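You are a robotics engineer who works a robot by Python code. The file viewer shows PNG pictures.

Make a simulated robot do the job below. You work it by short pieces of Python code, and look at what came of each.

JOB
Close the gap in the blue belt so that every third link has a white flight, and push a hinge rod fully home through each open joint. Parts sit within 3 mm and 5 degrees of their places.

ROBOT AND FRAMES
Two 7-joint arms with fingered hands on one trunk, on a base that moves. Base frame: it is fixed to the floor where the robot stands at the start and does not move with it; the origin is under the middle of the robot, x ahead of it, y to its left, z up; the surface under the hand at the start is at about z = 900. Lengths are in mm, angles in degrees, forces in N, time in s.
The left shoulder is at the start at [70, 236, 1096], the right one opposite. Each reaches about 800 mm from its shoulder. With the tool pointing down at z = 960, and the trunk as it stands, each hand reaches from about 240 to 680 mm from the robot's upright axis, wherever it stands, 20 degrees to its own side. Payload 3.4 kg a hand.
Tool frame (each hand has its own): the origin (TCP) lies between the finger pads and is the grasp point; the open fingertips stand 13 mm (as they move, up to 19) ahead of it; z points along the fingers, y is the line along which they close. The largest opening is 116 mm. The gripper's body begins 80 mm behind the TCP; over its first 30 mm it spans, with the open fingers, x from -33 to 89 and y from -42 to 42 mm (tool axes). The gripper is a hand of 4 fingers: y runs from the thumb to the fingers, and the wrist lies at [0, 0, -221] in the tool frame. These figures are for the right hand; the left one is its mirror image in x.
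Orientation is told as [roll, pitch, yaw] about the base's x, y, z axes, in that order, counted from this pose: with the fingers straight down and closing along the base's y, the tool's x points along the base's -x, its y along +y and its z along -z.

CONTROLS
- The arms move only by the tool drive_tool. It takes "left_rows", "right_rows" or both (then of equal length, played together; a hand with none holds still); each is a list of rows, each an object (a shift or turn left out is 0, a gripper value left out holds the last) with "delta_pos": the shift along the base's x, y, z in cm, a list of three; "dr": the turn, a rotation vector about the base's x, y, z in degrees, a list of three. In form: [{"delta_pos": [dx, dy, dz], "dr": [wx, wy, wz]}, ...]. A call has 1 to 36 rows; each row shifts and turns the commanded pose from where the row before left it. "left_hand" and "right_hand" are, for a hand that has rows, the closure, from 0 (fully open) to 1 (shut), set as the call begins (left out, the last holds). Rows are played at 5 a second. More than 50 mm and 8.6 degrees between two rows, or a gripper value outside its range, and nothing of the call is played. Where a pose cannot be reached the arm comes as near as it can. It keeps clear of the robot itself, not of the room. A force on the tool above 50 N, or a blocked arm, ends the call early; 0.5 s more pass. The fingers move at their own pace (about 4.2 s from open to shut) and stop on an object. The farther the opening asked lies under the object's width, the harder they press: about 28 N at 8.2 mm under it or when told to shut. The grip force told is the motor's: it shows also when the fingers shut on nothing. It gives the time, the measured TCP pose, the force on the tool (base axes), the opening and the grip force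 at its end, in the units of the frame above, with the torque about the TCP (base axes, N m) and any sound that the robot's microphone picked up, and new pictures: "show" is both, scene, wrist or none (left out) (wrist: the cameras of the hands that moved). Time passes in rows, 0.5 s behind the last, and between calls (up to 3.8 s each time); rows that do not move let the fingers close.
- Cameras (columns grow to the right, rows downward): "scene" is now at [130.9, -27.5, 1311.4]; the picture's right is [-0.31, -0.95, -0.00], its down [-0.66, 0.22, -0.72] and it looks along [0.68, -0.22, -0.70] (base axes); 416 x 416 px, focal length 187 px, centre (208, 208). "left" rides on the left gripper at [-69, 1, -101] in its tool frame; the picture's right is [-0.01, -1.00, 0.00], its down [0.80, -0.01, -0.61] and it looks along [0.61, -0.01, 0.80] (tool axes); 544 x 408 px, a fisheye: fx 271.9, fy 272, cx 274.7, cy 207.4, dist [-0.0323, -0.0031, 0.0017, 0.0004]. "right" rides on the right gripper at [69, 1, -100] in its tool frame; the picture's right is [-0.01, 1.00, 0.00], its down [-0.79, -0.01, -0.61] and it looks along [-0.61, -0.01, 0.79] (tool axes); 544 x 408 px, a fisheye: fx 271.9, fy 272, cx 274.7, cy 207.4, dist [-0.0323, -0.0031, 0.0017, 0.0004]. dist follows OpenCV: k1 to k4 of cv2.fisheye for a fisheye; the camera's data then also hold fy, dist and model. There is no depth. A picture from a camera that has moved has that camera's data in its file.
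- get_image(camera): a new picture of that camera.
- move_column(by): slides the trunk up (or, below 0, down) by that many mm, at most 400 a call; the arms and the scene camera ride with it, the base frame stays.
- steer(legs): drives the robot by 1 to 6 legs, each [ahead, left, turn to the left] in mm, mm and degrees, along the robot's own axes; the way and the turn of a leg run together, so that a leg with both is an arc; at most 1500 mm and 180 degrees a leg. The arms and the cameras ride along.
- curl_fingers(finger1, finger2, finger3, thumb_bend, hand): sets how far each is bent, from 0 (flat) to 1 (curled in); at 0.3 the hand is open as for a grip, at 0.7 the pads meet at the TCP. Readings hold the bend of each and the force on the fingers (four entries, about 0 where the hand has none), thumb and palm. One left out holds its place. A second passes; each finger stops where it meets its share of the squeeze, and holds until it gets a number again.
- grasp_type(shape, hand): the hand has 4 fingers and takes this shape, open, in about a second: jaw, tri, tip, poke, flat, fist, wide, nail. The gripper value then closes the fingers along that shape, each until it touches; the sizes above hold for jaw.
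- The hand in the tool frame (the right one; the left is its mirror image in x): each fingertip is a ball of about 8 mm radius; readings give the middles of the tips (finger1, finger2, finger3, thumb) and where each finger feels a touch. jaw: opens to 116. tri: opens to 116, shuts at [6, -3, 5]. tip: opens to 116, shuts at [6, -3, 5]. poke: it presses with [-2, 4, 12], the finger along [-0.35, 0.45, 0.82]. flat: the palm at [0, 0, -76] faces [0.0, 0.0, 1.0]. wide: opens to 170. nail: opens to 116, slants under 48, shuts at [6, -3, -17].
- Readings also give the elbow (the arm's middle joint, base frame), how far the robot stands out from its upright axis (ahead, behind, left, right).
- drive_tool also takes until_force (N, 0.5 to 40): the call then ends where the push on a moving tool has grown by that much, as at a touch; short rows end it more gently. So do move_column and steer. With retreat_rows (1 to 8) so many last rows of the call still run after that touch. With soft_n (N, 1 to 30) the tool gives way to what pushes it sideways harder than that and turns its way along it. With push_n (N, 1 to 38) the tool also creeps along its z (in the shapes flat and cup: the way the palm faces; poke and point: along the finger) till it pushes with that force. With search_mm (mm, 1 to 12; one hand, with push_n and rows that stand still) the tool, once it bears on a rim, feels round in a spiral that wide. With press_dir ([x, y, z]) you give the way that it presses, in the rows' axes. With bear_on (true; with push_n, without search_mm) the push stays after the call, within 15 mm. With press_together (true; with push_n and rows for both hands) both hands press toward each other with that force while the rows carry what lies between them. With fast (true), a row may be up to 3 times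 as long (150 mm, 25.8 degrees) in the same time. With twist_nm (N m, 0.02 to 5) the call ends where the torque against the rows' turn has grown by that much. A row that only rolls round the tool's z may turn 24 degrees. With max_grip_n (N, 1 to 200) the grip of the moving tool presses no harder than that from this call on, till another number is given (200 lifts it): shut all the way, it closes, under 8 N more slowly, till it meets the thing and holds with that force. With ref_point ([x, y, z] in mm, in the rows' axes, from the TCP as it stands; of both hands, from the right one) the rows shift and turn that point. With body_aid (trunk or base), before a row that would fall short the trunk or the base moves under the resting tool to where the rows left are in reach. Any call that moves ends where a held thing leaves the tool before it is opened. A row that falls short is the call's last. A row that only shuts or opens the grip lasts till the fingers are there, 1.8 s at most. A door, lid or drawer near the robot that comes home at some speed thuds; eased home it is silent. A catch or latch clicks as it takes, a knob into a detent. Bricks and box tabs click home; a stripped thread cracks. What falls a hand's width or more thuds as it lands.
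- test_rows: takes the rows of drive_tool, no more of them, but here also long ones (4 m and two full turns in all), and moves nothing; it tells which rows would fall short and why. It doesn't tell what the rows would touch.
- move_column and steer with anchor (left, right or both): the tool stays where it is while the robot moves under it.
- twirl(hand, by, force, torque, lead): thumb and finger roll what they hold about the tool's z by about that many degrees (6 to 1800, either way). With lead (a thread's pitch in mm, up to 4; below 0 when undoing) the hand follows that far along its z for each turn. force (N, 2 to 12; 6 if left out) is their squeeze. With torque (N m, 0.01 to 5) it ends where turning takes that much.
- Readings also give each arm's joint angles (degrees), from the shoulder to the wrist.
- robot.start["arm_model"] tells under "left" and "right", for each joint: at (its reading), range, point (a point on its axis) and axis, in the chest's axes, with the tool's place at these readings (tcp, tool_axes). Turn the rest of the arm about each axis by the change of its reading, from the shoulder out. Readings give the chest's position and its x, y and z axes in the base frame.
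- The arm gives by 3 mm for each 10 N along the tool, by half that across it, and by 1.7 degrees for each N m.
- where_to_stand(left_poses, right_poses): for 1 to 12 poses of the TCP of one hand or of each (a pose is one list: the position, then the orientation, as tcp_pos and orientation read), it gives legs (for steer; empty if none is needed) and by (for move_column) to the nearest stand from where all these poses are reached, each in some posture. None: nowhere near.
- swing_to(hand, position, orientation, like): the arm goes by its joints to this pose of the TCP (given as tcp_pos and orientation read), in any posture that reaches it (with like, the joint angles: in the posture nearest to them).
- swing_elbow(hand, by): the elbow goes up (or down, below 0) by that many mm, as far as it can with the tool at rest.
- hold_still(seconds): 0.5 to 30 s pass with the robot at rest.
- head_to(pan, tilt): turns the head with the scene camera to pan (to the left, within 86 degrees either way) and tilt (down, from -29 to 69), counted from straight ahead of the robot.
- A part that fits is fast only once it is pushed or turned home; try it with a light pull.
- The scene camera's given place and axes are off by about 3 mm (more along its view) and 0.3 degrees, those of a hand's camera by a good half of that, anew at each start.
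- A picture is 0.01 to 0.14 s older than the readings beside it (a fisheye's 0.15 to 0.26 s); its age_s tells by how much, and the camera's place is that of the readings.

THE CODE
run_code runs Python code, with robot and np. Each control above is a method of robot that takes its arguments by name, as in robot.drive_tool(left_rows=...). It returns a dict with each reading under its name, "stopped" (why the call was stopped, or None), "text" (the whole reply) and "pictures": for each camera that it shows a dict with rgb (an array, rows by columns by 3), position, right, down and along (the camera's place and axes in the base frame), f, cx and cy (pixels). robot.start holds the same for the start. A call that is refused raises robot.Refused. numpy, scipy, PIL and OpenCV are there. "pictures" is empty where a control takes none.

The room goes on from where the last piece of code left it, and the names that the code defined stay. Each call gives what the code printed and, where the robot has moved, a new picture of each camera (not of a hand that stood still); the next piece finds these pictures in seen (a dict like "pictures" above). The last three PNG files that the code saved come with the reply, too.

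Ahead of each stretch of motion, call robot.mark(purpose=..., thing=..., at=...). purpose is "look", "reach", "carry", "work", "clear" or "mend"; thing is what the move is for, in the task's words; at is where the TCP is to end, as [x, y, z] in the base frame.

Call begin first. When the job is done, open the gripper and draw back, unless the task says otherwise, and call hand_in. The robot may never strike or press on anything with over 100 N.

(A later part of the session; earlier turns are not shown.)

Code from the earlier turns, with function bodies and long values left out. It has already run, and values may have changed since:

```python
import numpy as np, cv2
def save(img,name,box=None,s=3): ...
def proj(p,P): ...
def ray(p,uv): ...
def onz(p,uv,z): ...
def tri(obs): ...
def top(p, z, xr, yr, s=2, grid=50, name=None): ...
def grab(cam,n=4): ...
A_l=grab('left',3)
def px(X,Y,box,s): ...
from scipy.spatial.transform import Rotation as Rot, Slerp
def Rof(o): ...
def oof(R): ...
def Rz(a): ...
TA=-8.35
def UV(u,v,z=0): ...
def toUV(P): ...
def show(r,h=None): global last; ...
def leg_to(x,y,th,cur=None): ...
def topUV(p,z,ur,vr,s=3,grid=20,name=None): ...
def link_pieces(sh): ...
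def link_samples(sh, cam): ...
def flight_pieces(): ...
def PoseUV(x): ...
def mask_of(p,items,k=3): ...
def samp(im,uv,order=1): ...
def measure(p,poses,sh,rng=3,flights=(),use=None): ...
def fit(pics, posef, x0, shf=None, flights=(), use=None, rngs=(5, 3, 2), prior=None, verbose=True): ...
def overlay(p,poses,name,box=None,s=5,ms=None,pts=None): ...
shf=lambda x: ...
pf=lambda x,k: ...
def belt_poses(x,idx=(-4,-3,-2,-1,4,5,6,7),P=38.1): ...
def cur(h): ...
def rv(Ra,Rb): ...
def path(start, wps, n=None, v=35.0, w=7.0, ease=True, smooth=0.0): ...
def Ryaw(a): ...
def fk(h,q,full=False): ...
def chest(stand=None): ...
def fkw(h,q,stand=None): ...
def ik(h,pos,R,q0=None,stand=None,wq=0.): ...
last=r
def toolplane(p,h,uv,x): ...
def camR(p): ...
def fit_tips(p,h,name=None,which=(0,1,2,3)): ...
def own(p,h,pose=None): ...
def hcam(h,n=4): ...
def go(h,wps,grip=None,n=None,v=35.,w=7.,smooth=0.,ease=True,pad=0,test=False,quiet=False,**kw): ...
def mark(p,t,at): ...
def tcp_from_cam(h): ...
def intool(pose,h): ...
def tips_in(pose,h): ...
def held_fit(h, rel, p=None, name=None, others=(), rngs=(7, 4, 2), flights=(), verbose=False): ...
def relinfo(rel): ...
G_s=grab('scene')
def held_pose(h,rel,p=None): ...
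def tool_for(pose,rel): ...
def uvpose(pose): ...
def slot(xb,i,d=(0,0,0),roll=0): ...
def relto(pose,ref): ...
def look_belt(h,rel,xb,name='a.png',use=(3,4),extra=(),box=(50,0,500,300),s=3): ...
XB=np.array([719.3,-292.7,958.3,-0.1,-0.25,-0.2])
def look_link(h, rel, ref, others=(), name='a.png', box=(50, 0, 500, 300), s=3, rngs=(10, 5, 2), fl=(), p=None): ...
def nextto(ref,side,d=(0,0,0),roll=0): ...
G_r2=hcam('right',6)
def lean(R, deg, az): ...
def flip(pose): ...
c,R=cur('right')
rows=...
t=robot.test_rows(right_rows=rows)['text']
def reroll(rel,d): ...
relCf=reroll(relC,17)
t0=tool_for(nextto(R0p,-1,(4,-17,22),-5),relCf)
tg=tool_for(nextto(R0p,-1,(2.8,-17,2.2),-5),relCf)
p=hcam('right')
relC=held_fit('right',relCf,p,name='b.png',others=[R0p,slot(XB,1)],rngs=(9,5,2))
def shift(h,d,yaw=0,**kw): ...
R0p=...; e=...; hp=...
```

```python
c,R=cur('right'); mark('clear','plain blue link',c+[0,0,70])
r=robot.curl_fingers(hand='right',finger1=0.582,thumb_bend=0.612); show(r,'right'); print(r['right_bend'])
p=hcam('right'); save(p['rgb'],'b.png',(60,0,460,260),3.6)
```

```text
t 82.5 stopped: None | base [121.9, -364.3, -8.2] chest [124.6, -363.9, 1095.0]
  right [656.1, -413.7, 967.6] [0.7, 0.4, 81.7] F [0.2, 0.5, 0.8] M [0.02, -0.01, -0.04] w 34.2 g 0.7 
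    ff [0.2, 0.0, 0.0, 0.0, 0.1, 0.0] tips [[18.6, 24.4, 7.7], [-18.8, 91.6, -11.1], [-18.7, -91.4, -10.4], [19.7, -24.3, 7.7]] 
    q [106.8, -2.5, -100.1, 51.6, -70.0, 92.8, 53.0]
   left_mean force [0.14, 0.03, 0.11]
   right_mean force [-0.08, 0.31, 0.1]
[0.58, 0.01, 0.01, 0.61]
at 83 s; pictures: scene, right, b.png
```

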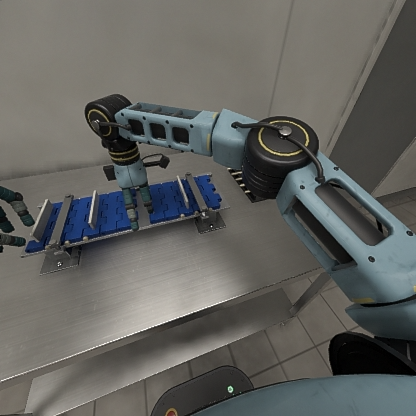

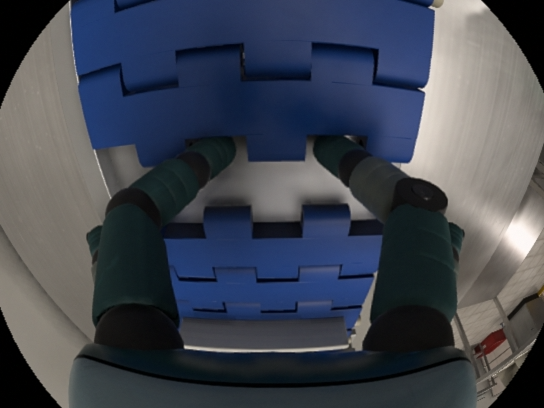

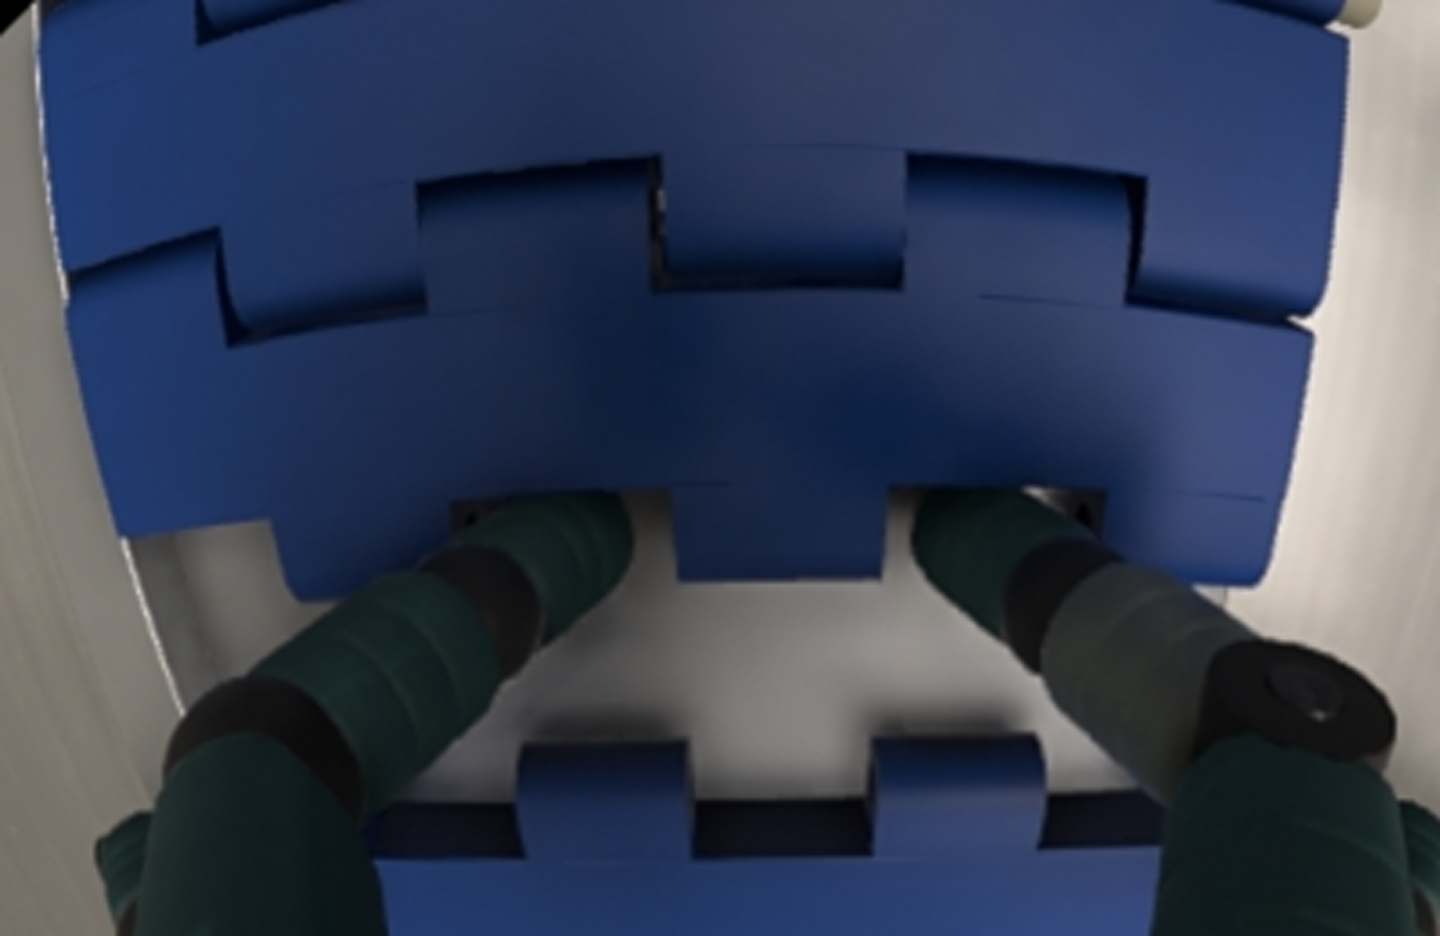

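```python
print('far edge',toUV(onz(G_r2,(270,313),900)),toUV(onz(G_r2,(195,313),900)),'behind',toUV(onz(A_l,(200,256),190)), 'right wall',toUV(onz(G_s,(352,208),0)))
c,R=cur('right')
go('right',[(c+UV(0,2.5,3),R),(c+UV(0,4,30),R)],n=4,ease=False)
p=hcam('right'); L_r=p; save(p['rgb'],'b.png',(60,0,460,300),3.6)
mid=UV(745,-630,1030); Rm=lean(Ryaw(TA+98.5),7,8.5)
c,R=cur('right'); rows=path((c,R),[(c+UV(0,-10,38),R),(mid,Rm)],v=32,smooth=14)
t=robot.test_rows(right_rows=rows)['text']; print(t)
if 'every row' in t:
    mark('reach','link with the white flight',UV(960,-767,932))
    r=robot.drive_tool(right_rows=rows,right_hand=0.74); show(r,'right')
for st in [(143,-660,55,1096)]:
    for ln in (4,6,8):
        for z in (932,985): print(ln,z,*[np.round(a) for a in ik('right',UV(960.4,-767,z),lean(Ryaw(TA+98.5),ln,8.5),None,st)])
```

```text
far edge [1080.65137396 -725.1688225   900.        ] [1096.50187768 -931.45101876  900.        ] behind [-705.65632612  341.03293603  190.        ] right wall [ 1136.81974199 -2162.37269308     0.        ]
t 83.8 stopped: None | base [121.9, -364.3, -8.2] chest [124.6, -363.9, 1095.0]
  right [656.7, -408.9, 998.4] [0.7, 0.4, 81.7] F [-0.8, -0.4, -0.4] M [0.0, 0.0, -0.04] w 31.1 g 0.0 
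    ff [0.0, 0.0, 0.1, 0.0, 0.0, 0.1] tips [[19.1, 25.1, 5.6], [-18.8, 91.6, -11.1], [-18.7, -91.4, -10.4], [18.8, -21.0, 4.6]] 
    q [109.2, -5.1, -98.6, 46.3, -68.9, 96.5, 51.1]
   right joints allow a turn about the tool's z of [120.0, -220.0]
every row is in reach
right fingertips at the last pose, as now bent (base frame): [[623.0, -750.0, 1021.0], [554.0, -712.0, 1029.0], [737.0, -712.0, 1052.0], [668.0, -750.0, 1027.0]]
t 88.0 stopped: None | base [121.9, -364.3, -8.2] chest [124.1, -364.0, 1095.9]
  right [647.3, -730.3, 1029.6] [-7.1, 0.1, 90.0] F [-0.2, -1.1, 0.1] M [0.01, 0.01, 0.02] w 31.2 g 0.0 
    ff [0.0, 0.0, 0.0, 0.0, 0.0, 0.0] tips [[19.2, 22.7, 4.4], [-19.0, 23.7, 4.1], [-19.3, -23.2, 4.5], [18.6, -22.9, 3.8]] 
    q [114.6, 44.1, -100.4, 72.4, -77.8, 95.0, 19.7]
   right joints allow a turn about the tool's z of [150.0, -190.0]
4 932 [100.  74. -90.  31. -97.  94.   3.] 0.0
4 985 [ 111.   65.  -95.   17. -101.   99.   -4.] 0.0
6 932 [ 98.  78. -87.  38. -99.  93.   6.] 0.0
6 985 [ 112.   73.  -93.   31. -102.   98.    3.] 0.0
8 932 [  95.   81.  -83.   44. -100.   91.    9.] 0.0
8 985 [ 110.   77.  -90.   38. -104.   98.    6.] 0.0
at 88 s; pictures: scene, right, b.png
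```

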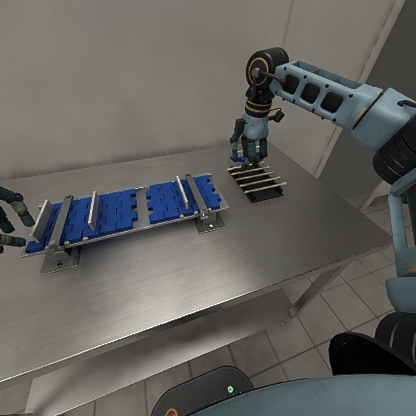

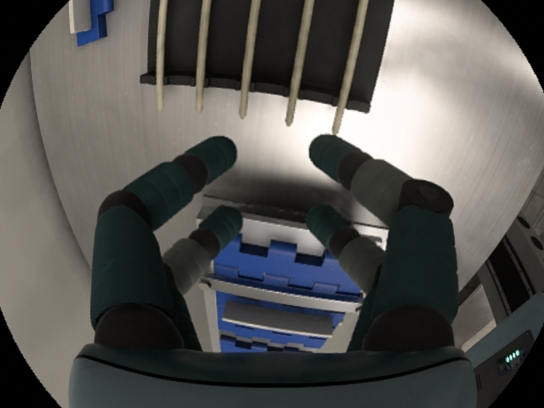

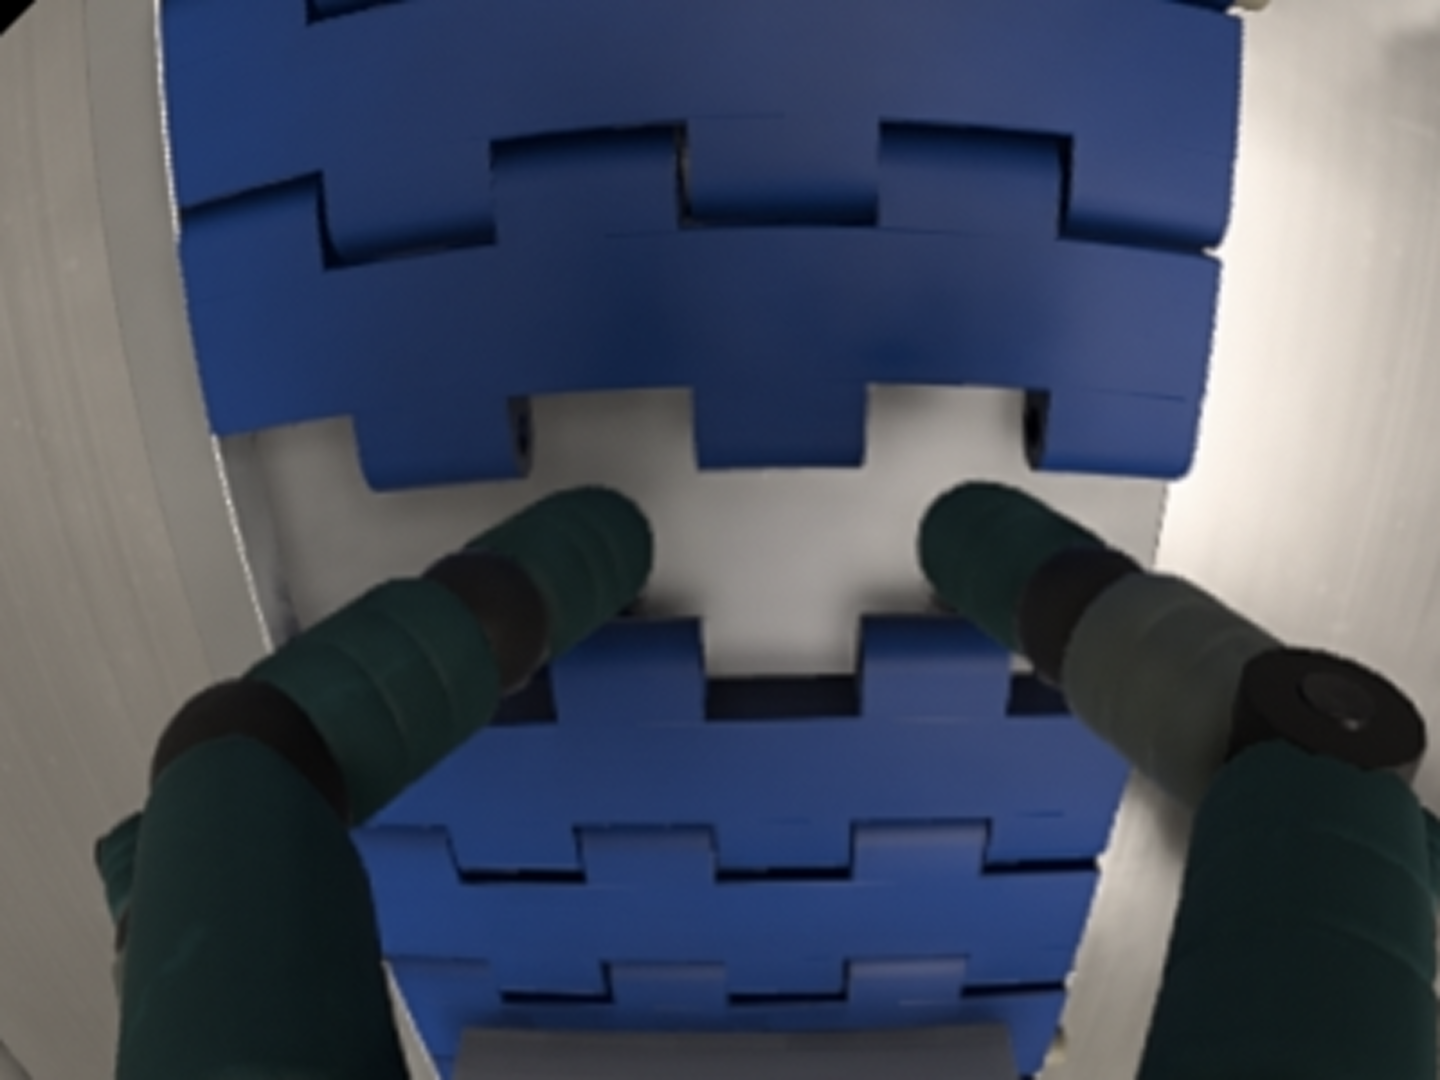

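```python
M_r=hcam('right'); save(M_r['rgb'],'a.png',(130,0,400,145),5.5)
p=UV(141,-660); leg=leg_to(p[0],p[1],TA+55); print(leg)
r=robot.steer(legs=[leg],anchor='right'); show(r); print(toUV(r['robot x, y, heading'][:2]+[0]))
```

```text
[-182.57496196370602, -276.6172463224178, 54.849999999999994]
t 96.0 stopped: None | base [46.1, -679.9, 46.8] chest [40.4, -676.4, 1096.5]
  left [167.4, -192.2, 1046.6] [-0.1, 8.0, 136.1] F [-0.2, 0.5, 0.2] M [-0.03, 0.01, 0.01] w 30.7 g 0.0 
    ff [0.0, 0.0, 0.0, 0.0, 0.0, 0.1] tips [[-18.8, 23.4, 5.6], [17.8, 23.8, 4.7], [19.4, -23.5, 3.9], [-18.6, -23.4, 4.5]] 
    q [135.6, 57.4, -115.7, 102.7, -58.4, 93.3, 42.2]
  right [643.8, -735.5, 1030.9] [-7.4, -0.1, 90.1] F [0.9, -0.1, 0.0] M [0.03, 0.01, 0.01] w 31.2 g 0.1 
    ff [0.0, 0.0, 0.0, 0.0, 0.0, 0.0] tips [[19.2, 22.7, 4.4], [-19.0, 23.7, 4.1], [-19.3, -23.2, 4.5], [18.6, -22.9, 3.8]] 
    q [126.7, 91.5, -98.2, 106.7, -89.1, 113.9, 60.5]
[ 144.34616777 -665.99805094    0.        ]
at 96 s; pictures: scene, right, left, a.png
```

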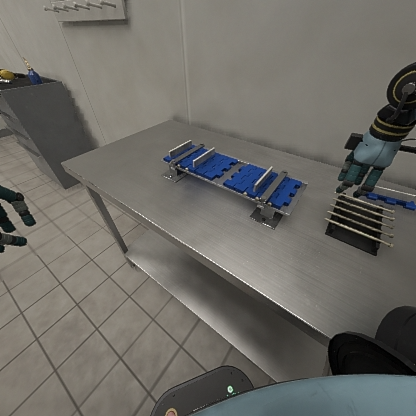

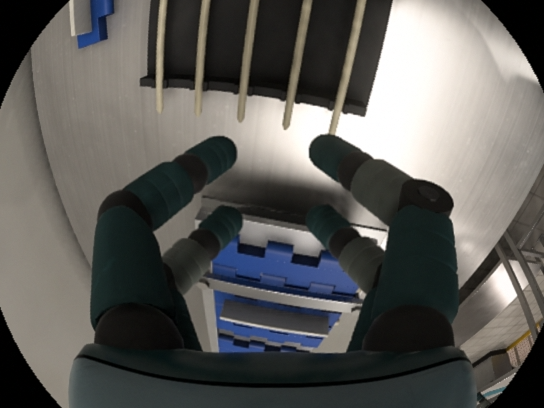

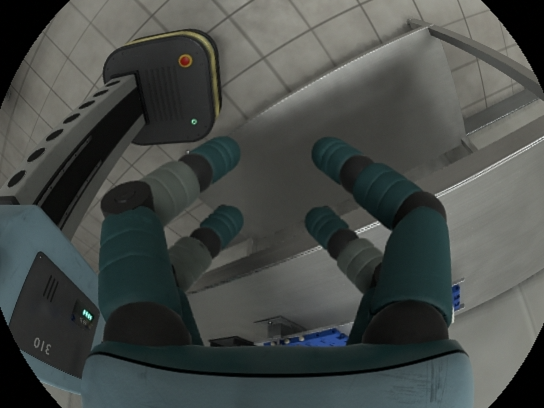

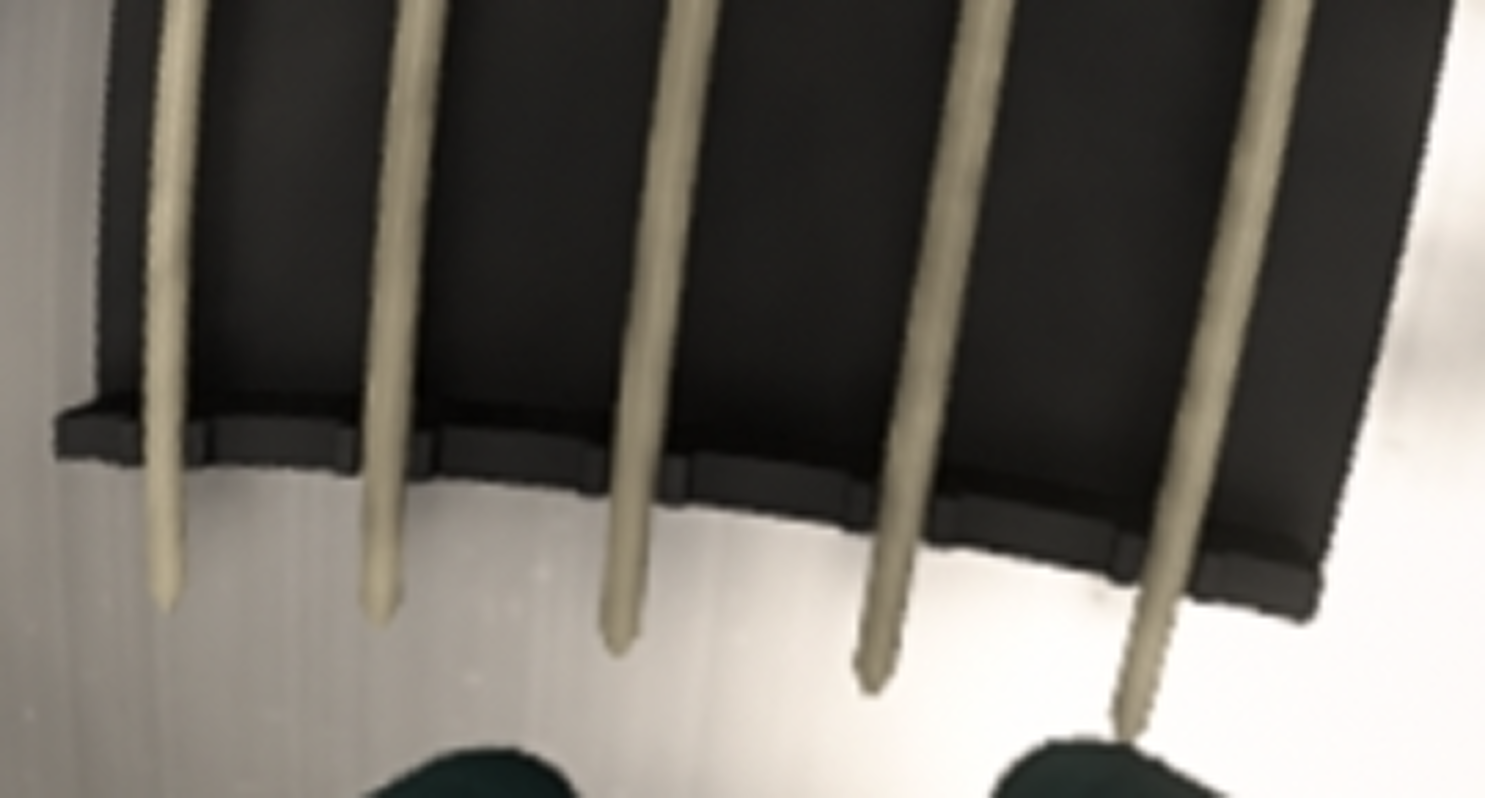

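```python
xF=np.array([960.4,-767,907,-81.4]); Rf=lean(Ryaw(TA+98.6),5,8.6); g=UV(960.4,-767,966)
rows=path(cur('right'),[(UV(935,-755,995),Rf),(g,Rf)],v=30,smooth=14)
t=robot.test_rows(right_rows=rows+[{'delta_pos':[0,0,-3.5]}])['text']; print(t)
if 'every row' in t:
    r=robot.drive_tool(right_rows=rows); show(r,'right'); print(g)
    p=hcam('right'); N_r=p
    try:
        xF2=fit([p],lambda x,k:[PoseUV(x)],xF,rngs=(12,7,4,2),flights=(0,)); overlay(p,[PoseUV(xF2)],'a.png',(150,0,400,300),3,ms=fit.ms[0]); print(tips_in(PoseUV(xF2),'right'))
    except Exception as e: print(e)
```

```text
every row is in reach
right fingertips at the last pose, as now bent (base frame): [[818.0, -916.0, 922.0], [818.0, -878.0, 923.0], [864.0, -878.0, 927.0], [864.0, -916.0, 927.0]]
t 98.9 stopped: None | base [46.1, -679.7, 46.8] chest [40.9, -676.2, 1096.5]
  right [838.3, -898.4, 966.7] [-4.8, -0.2, 90.1] F [-0.1, 0.2, -0.5] M [0.03, 0.02, -0.04] w 31.2 g 0.2 
    ff [0.0, 0.0, 0.1, 0.0, 0.0, 0.0] tips [[19.2, 22.7, 4.4], [-19.0, 23.7, 4.1], [-19.3, -23.2, 4.5], [18.6, -22.9, 3.8]] 
    q [108.9, 67.8, -97.2, 21.7, -96.8, 95.6, -1.0]
   right joints allow a turn about the tool's z of [180.0, -170.0]
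[ 838.83573307 -898.3383399   966.        ]
fit [ 959.23 -767.07  909.03  -81.69] sd [0.03 0.04 0.1  0.03] n [122] rms 0.27
[[ 19.4 -21.6  51.3]
 [-18.8 -22.7  51.7]
 [-19.2  24.1  55.2]
 [ 18.7  23.8  55.7]]
at 99 s; pictures: scene, right, a.png
```

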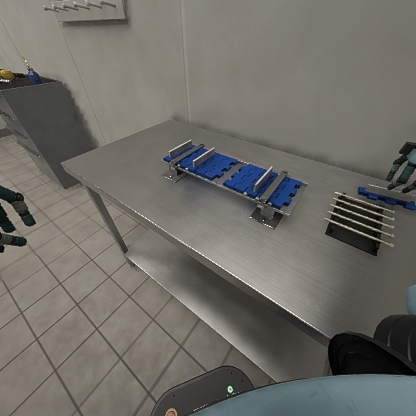

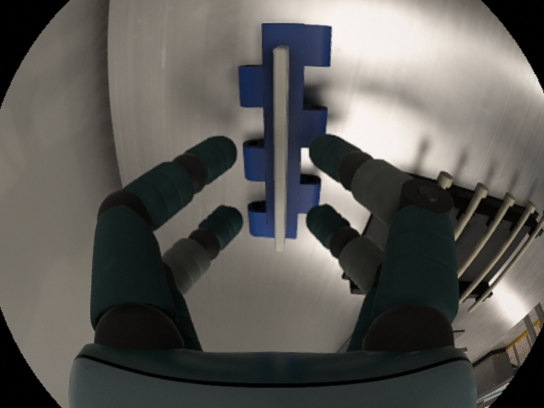

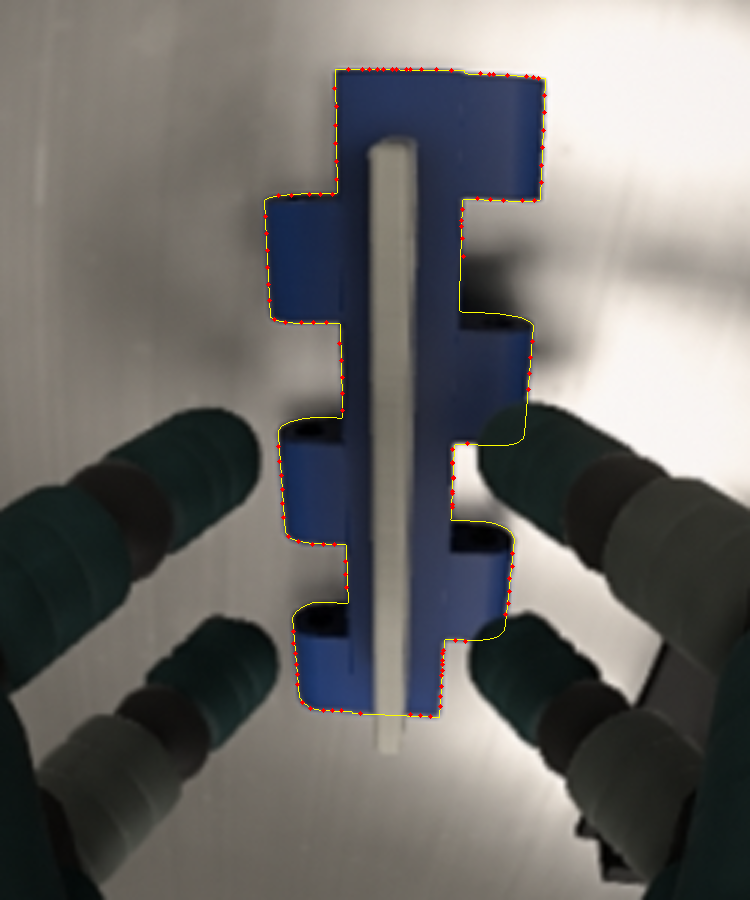

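```python
c,R=cur('right'); RF,tF=PoseUV(xF2)
go('right',[(c+RF@np.array([0,-1.0,-30.5]),R)],v=10,until_force=4)
if last['stopped'] is None:
    r=robot.drive_tool(right_rows=[{}]*7,right_hand=1.0); show(r,'right')
p=hcam('right'); relF=held_fit('right',intool(PoseUV(xF2),'right'),p,flights=(0,),rngs=(12,7,4,2)); print(relF[1],uvpose(held_pose('right',relF)).round(1))
overlay(p,[held_pose('right',relF)],'a.png',(150,0,400,300),3,ms=fit.ms[0])
```

```text
t 101.7 stopped: None | base [46.1, -679.7, 46.8] chest [40.7, -675.7, 1095.7]
  right [839.4, -896.2, 933.9] [-4.9, -0.2, 90.2] F [-0.7, 0.0, 0.2] M [-0.01, -0.05, 0.0] w 31.2 g 0.1 
    ff [0.0, 0.1, 0.0, 0.0, 0.1, 0.0] tips [[19.2, 22.7, 4.4], [-19.0, 23.7, 4.1], [-19.3, -23.2, 4.5], [18.6, -22.9, 3.8]] 
    q [103.4, 71.1, -96.5, 26.9, -93.5, 91.8, 1.6]
   right joints allow a turn about the tool's z of [170.0, -170.0]
t 104.9 stopped: None | base [46.1, -679.7, 46.8] chest [40.6, -675.9, 1095.7]
  right [839.3, -896.5, 933.8] [-4.9, -0.2, 90.2] F [-0.5, 0.5, 0.2] M [-0.03, 0.01, 0.01] w 3.7 g 28.1 
    ff [26.5, 24.7, 24.3, 0.0, 26.5, 0.0] tips [[18.9, 7.4, 4.2], [-19.1, 7.7, 4.2], [-19.4, -7.0, 3.7], [18.6, -8.0, 3.1]] 
    q [103.3, 71.1, -96.6, 26.9, -93.5, 91.8, 1.6]
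   left_mean force [0.05, -0.13, 0.11]
   right_mean force [0.04, -0.06, 0.0]
   right_touch [[17.9, 2.7, 3.6], [-19.1, 3.7, 4.9], [-18.5, -2.2, 2.5], [18.7, -2.6, 2.6]]
   right joints allow a turn about the tool's z of [170.0, -170.0]
fit [-0.96  2.84  0.82  2.46  0.23  1.38] sd [0.02 0.02 0.06 0.17 0.05 0.02] n [72] rms 0.19
[ 0.86586556  0.83752141 23.96649034] [ 961.9 -765.7  909.8  -80.3    2.5    0.2]
at 105 s; pictures: scene, right, a.png
```

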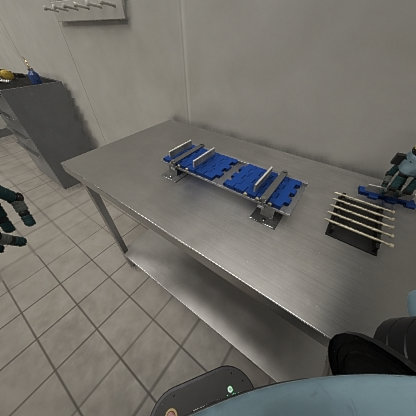

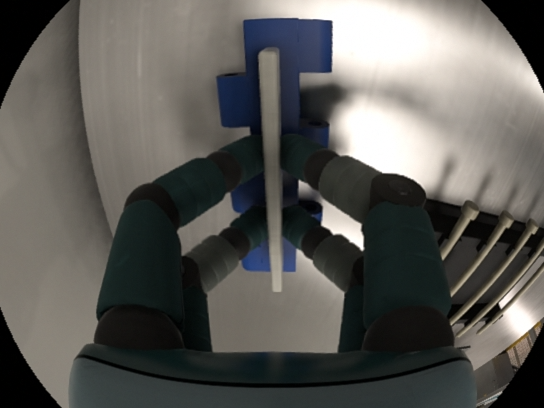

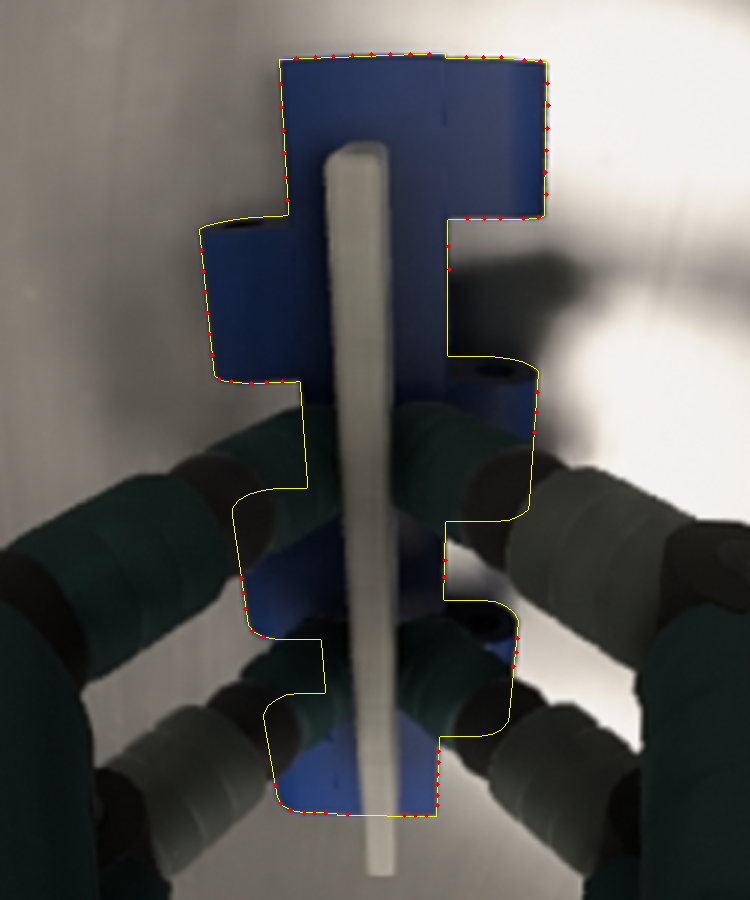

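```python
for st in [(150,-330,20,1096),(146,-360,28,1096),(150,-370,20,1096),(160,-330,12,1096)]:
  print(st); q=[110,30,-110,60,-60,90,130]
  for nm,p,R in [('overP3',UV(719,-311,1045),Ryaw(TA)),('P3',UV(719,-311,982),Ryaw(TA)),('J0',UV(620,-216,962),Ryaw(TA)),('J0b',UV(520,-216,962),Ryaw(TA)),('J2b',UV(520,-292,962),Ryaw(TA)),('J4b',UV(520,-368,962),Ryaw(TA)),('rod1',UV(712,-718,935),Ryaw(TA+90)),('rod4',UV(821,-718,935),lean(Ryaw(TA+90),4,0)),('rod5',UV(858,-718,935),lean(Ryaw(TA+90),12,0))]:
    q2,e=ik('right',p,R,q,st); print('  ',nm,q2.round(),round(e,1))
    if e<1:q=q2
```

```text
(150, -330, 20, 1096)
   overP3 [ 123.   28. -112.   70.  -61.   95.  148.] 0.0
   P3 [ 116.   32. -110.   77.  -67.   89.  151.] 0.0
   J0 [ 123.   18. -117.   87.  -57.   78.  168.] 0.0
   J0b [ 145.    9. -130.  106.  -36.   61.  172.] 0.0
   J2b [ 150.   23. -134.  121.  -42.   61.  172.] 0.0
   J4b [ 155.   42. -138.  132.  -52.   67.  172.] 0.0
   rod1 [ 61.  90. -51.  86. -91. 101.  17.] 0.0
   rod4 [  88.   66.  -73.   51. -101.   97.    3.] 0.0
   rod5 [ 97.  65. -89.  47. -93.  85.   2.] 0.0
(146, -360, 28, 1096)
   overP3 [ 125.   37. -113.   76.  -63.   96.  153.] 0.0
   P3 [ 117.   41. -110.   83.  -70.   91.  157.] 0.0
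   J0 [ 125.   24. -121.   90.  -57.   77.  172.] 0.0
   J0b [ 149.    9. -137.  107.  -31.   58.  172.] 0.0
   J2b [ 157.   22. -142.  123.  -37.   57.  172.] 0.0
   J4b [ 163.   41. -147.  133.  -48.   65.  172.] 5.8
   rod1 [ 72. 103. -65.  94. -85.  96.  20.] 0.0
   rod4 [ 95.  81. -85.  63. -95.  96.   9.] 0.0
   rod5 [ 92.  79. -82.  60. -97.  88.   8.] 0.0
(150, -370, 20, 1096)
   overP3 [ 121.   20. -112.   62.  -60.   95.  148.] 0.0
   P3 [ 115.   24. -110.   70.  -66.   89.  152.] 0.0
   J0 [ 120.   10. -116.   77.  -56.   79.  167.] 0.0
   J0b [ 141.    2. -128.   97.  -35.   63.  172.] 0.0
   J2b [ 148.   15. -131.  113.  -39.   60.  172.] 0.0
   J4b [ 153.   31. -136.  126.  -47.   63.  172.] 0.0
   rod1 [ 82.  87. -71.  91. -90. 101.  24.] 0.0
   rod4 [101.  66. -95.  57. -90.  93.  11.] 0.0
   rod5 [ 97.  65. -90.  54. -93.  85.  10.] 0.0
(160, -330, 12, 1096)
   overP3 [ 120.   14. -110.   60.  -59.   95.  144.] 0.0
   P3 [ 114.   18. -109.   67.  -65.   89.  147.] 0.0
   J0 [ 120.    6. -113.   78.  -56.   79.  165.] 0.0
   J0b [ 139.    2. -122.   99.  -39.   64.  172.] 0.0
   J2b [ 143.   17. -124.  114.  -45.   64.  172.] 0.0
   J4b [ 143.   35. -126.  126.  -54.   69.  172.] 0.0
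   rod1 [100.  77. -92.  83. -89.  98.  18.] 0.0
   rod4 [100.  52. -96.  43. -87.  91.   2.] 0.0
   rod5 [ 97.  50. -91.  38. -91.  84.   1.] 0.0
at 105 s; pictures: none, as the robot has not moved
```

```python
for st in [(185,-343,0,1096),(185,-343,0,1200),(185,-343,0,1290),(170,-330,6,1096),(160,-330,12,1290)]:
  print(st); q=[90,30,-80,60,-80,100,130]
  for nm,p,R in [('overP3',UV(719,-311,1045),Ryaw(TA)),('J0',UV(615,-216,962),Ryaw(TA)),('J0b',UV(520,-216,962),Ryaw(TA)),('J2b',UV(520,-292,962),Ryaw(TA)),('J4b',UV(520,-368,962),Ryaw(TA)),('J4b lean',UV(520,-368,962),lean(Ryaw(TA),15,90)),('J4b lean-',UV(520,-368,962),lean(Ryaw(TA),-15,90)),('rod1',UV(712,-718,935),Ryaw(TA+90)),('rod5',UV(858,-718,935),lean(Ryaw(TA+90),18,0))]:
    q2,e=ik('right',p,R,q,st); print('  ',nm,q2.round(),round(e,1))
    if e<1:q=q2
```

```text
(185, -343, 0, 1096)
   overP3 [ 115.   -8. -103.   39.  -62.   99.  137.] 0.0
   J0 [ 115.  -12. -105.   64.  -59.   84.  161.] 0.0
   J0b [ 133.  -11. -111.   87.  -43.   70.  171.] 0.0
   J2b [ 140.    2. -116.  104.  -41.   64.  168.] 0.0
   J4b [ 139.   18. -118.  117.  -49.   66.  168.] 0.0
   J4b lean [ 132.   34. -114.  125.  -57.   58.  168.] 0.0
   J4b lean- [ 141.    5. -118.  108.  -45.   76.  168.] 0.0
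   rod1 [ 106.   58. -103.   79.  -82.   93.   20.] 0.0
   rod5 [ 95.  38. -90.  45. -92.  77.   7.] 0.0
(185, -343, 0, 1200)
   overP3 [ 105.   -2. -103.   54.  -70.   88.  144.] 0.0
   J0 [  97.  -11. -102.   67.  -79.   81.  166.] 0.0
   J0b [ 127.  -18. -122.   89.  -45.   55.  172.] 0.0
   J2b [ 132.   -6. -126.  106.  -48.   49.  172.] 0.0
   J4b [ 136.    6. -131.  120.  -53.   45.  170.] 0.0
   J4b lean [ 129.   23. -131.  127.  -67.   38.  172.] 0.0
   J4b lean- [ 134.   -5. -129.  110.  -50.   60.  172.] 0.0
   rod1 [  99.   57. -112.   80.  -82.   78.   21.] 0.0
   rod5 [ 83.  38. -88.  45. -94.  67.   7.] 0.0
(185, -343, 0, 1290)
   overP3 [  93.   -1. -100.   56.  -82.   83.  146.] 0.0
   J0 [  77.  -11.  -95.   62. -100.   82.  165.] 0.0
   J0b [  48.  -10.  -73.   86. -135.  106.  172.] 0.0
   J2b [  46.    6.  -71.  103. -132.  108.  172.] 0.0
   J4b [  48.   22.  -72.  116. -126.  105.  172.] 0.0
   J4b lean [  44.   34.  -68.  123. -122.   88.  167.] 0.0
   J4b lean- [  52.   13.  -77.  106. -126.  115.  172.] 10.3
   rod1 [ 70.  55. -84.  74. -98.  76.  19.] 0.0
   rod5 [ 73.  30. -84.  31. -96.  58.   1.] 0.0
(170, -330, 6, 1096)
   overP3 [ 118.    4. -108.   51.  -59.   96.  140.] 0.0
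   J0 [ 119.   -2. -110.   73.  -56.   80.  163.] 0.0
   J0b [ 136.   -3. -117.   94.  -40.   66.  171.] 0.0
   J2b [ 141.   10. -121.  110.  -43.   63.  169.] 0.0
   J4b [ 137.   30. -118.  122.  -55.   71.  172.] 0.0
   J4b lean [ 125.   47. -109.  130.  -64.   67.  172.] 0.0
   J4b lean- [ 141.   14. -122.  114.  -48.   77.  170.] 0.0
   rod1 [103.  68. -98.  80. -86.  96.  18.] 0.0
   rod5 [ 95.  48. -89.  47. -92.  78.   6.] 0.0
(160, -330, 12, 1290)
   overP3 [  95.   21. -103.   72.  -82.   81.  152.] 0.0
   J0 [  92.    6. -112.   78.  -84.   69.  172.] 0.0
   J0b [ 125.  -17. -142.   97.  -40.   35.  172.] 0.0
   J2b [ 130.   -9. -147.  112.  -45.   28.  172.] 1.9
   J4b [ 125.   15. -147.  120.  -65.   37.  172.] 16.8
   J4b lean [ 121.   36. -147.  127.  -82.   30.  172.] 14.6
   J4b lean- [ 126.   -3. -147.  112.  -52.   46.  172.] 12.9
   rod1 [ 76.  73. -96.  78. -90.  70.  17.] 0.0
   rod5 [ 68.  51. -80.  42. -95.  57.   3.] 0.0
at 105 s; pictures: none, as the robot has not moved
```

```python
c,R=cur('right'); mark('carry','link with the white flight',UV(720,-312,982))
s1=(c+[0,0,14],R)
rows=path((c,R),[s1],n=2,ease=False)+path(s1,[(c+UV(-12,0,62),R),(UV(745,-600,1048),Ryaw(TA+60))],v=30,smooth=14)
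t=robot.test_rows(right_rows=rows)['text']; print(t)
if 'every row' in t:
    r=robot.drive_tool(right_rows=rows); show(r,'right')
    relF=held_fit('right',relF,flights=(0,),others=belt_poses(XB),rngs=(7,4,2)); print(relF[1],uvpose(held_pose('right',relF)).round(1))
    if r['stopped'] is None and abs(relF[1][2]-24)<3:
        p=UV(174,-335); leg=leg_to(p[0],p[1],TA+3); print(leg)
        r=robot.steer(legs=[leg],anchor='right'); show(r); print(toUV(r['robot x, y, heading'][:2]+[0]))
```

```text
every row is in reach
right fingertips at the last pose, as now bent (base frame): [[633.0, -712.0, 1044.0], [656.0, -683.0, 1044.0], [668.0, -692.0, 1044.0], [645.0, -722.0, 1045.0]]
t 108.4 stopped: None | base [46.1, -679.7, 46.8] chest [40.4, -675.5, 1095.5]
  right [651.1, -701.2, 1048.9] [-0.3, 0.1, 51.5] F [-0.3, -0.6, -1.3] M [0.01, 0.02, -0.01] w 3.7 g 28.0 
    ff [26.6, 24.5, 24.7, 0.1, 26.5, 0.0] tips [[18.9, 7.4, 4.2], [-19.1, 7.7, 4.2], [-19.4, -7.0, 3.7], [18.6, -8.0, 3.1]] 
    q [127.4, 80.5, -101.3, 94.0, -82.0, 115.2, 99.4]
   right_touch [[18.3, 3.7, 4.7], [-18.9, 4.6, 3.8], [-18.4, -1.4, 4.0], [18.4, -3.1, 2.8]]
   right joints allow a turn about the tool's z of [70.0, -270.0]
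fit [-0.04  0.59  0.03  1.58  0.17 -0.08] sd [0.04 0.04 0.11 0.28 0.08 0.04] n [60] rms 0.27
[ 0.81720265  0.24766945 23.96145931] [ 745.5 -599.9 1024.9 -119.1   -0.6    0.2]
[193.29972433976585, 284.40575702613256, -52.15]
t 116.6 stopped: None | base [121.8, -354.2, -5.6] chest [123.5, -354.0, 1096.7]
  left [581.9, -156.6, 1046.8] [0.1, 7.9, 84.0] F [0.0, 0.0, 0.2] M [0.01, 0.0, -0.01] w 30.7 g 0.0 
    ff [0.1, 0.0, 0.1, 0.1, 0.0, 0.0] tips [[-18.8, 23.4, 5.6], [17.8, 23.8, 4.7], [19.4, -23.5, 3.9], [-18.6, -23.4, 4.5]] 
    q [135.9, 57.8, -115.6, 103.1, -58.4, 93.4, 42.4]
  right [651.4, -702.3, 1046.2] [0.1, 0.0, 51.5] F [0.1, 0.4, -1.2] M [-0.01, 0.04, 0.0] w 3.7 g 28.0 
    ff [27.1, 24.2, 24.1, 0.0, 27.1, 0.1] tips [[19.4, 7.3, 4.1], [-19.1, 7.7, 4.2], [-19.4, -7.0, 3.7], [18.6, -8.0, 3.1]] 
    q [114.6, 39.0, -99.3, 62.6, -75.9, 104.3, 56.5]
   right_touch [[18.0, 3.2, 3.9], [-19.2, 4.0, 4.4], [-19.3, -2.3, 3.6], [19.4, -3.7, 3.9]]
[ 171.94565866 -332.75752504    0.        ]
at 117 s; pictures: scene, right, left
```

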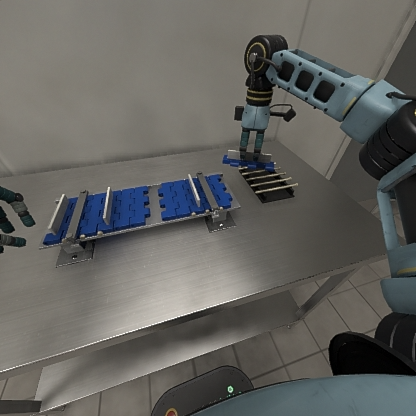

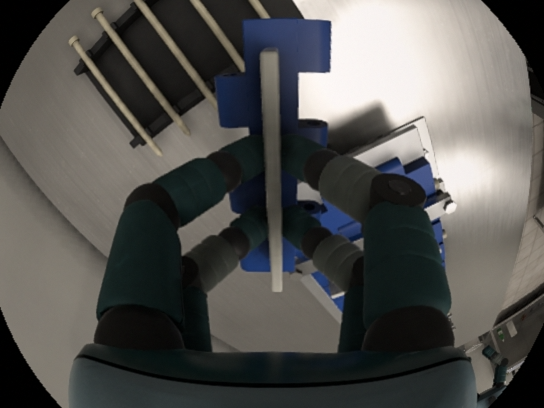

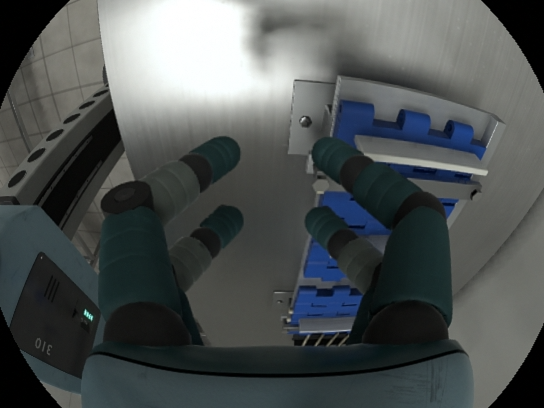

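```python
O_r=hcam('right'); O_s=grab('scene')
relF=held_fit('right',relF,O_r,flights=(0,),others=belt_poses(XB),rngs=(4,2))
relF=flip(relF)
XB[0]=720.2
tg=tool_for(slot(XB,2,(0,0,26)),relF); print(toUV(tg[0]),oof(tg[1]))
rows=path(cur('right'),[(UV(720,-335,1042),Ryaw(TA+3)),(tg[0]+[0,0,12],tg[1]),tg],v=30,w=6.5,smooth=12)
t=robot.test_rows(right_rows=rows)['text']; print(t)
if 'every row' in t:
    r=robot.drive_tool(right_rows=rows); show(r,'right')
    p=hcam('right'); hp=held_pose('right',relF)
    overlay(p,[slot(XB,1),slot(XB,3),hp],'a.png',(100,0,450,300),4)
```

```text
fit [ 0.1   0.17  0.13  0.42 -0.17 -0.09] sd [0.07 0.06 0.17 0.44 0.13 0.08] n [57] rms 0.40
[ 720.94495443 -311.44239415 1008.21539141] [-0.67591189 -0.11836764 -9.41131657]
every row is in reach
right fingertips at the last pose, as now bent (base frame): [[649.0, -402.0, 1007.0], [687.0, -407.0, 1007.0], [684.0, -422.0, 1007.0], [646.0, -417.0, 1008.0]]
t 120.6 stopped: None | base [121.8, -354.2, -5.6] chest [126.1, -352.3, 1096.7]
  right [667.2, -412.8, 1011.4] [-0.8, -0.1, -9.2] F [0.1, -0.5, -1.1] M [-0.01, 0.0, 0.02] w 3.9 g 28.1 
    ff [28.1, 24.3, 24.1, 0.0, 28.2, 0.1] tips [[19.4, 7.3, 4.1], [-19.1, 7.7, 4.2], [-19.4, -7.0, 3.7], [18.6, -8.0, 3.1]] 
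    q [110.8, 0.6, -99.3, 50.2, -69.0, 96.9, 142.4]
   right_touch [[19.1, 3.1, 4.6], [-19.5, 3.0, 4.0], [-18.9, -2.8, 3.2], [18.8, -3.1, 3.2]]
   right joints allow a turn about the tool's z of [30.0, -310.0]
at 121 s; pictures: scene, right, a.png
```

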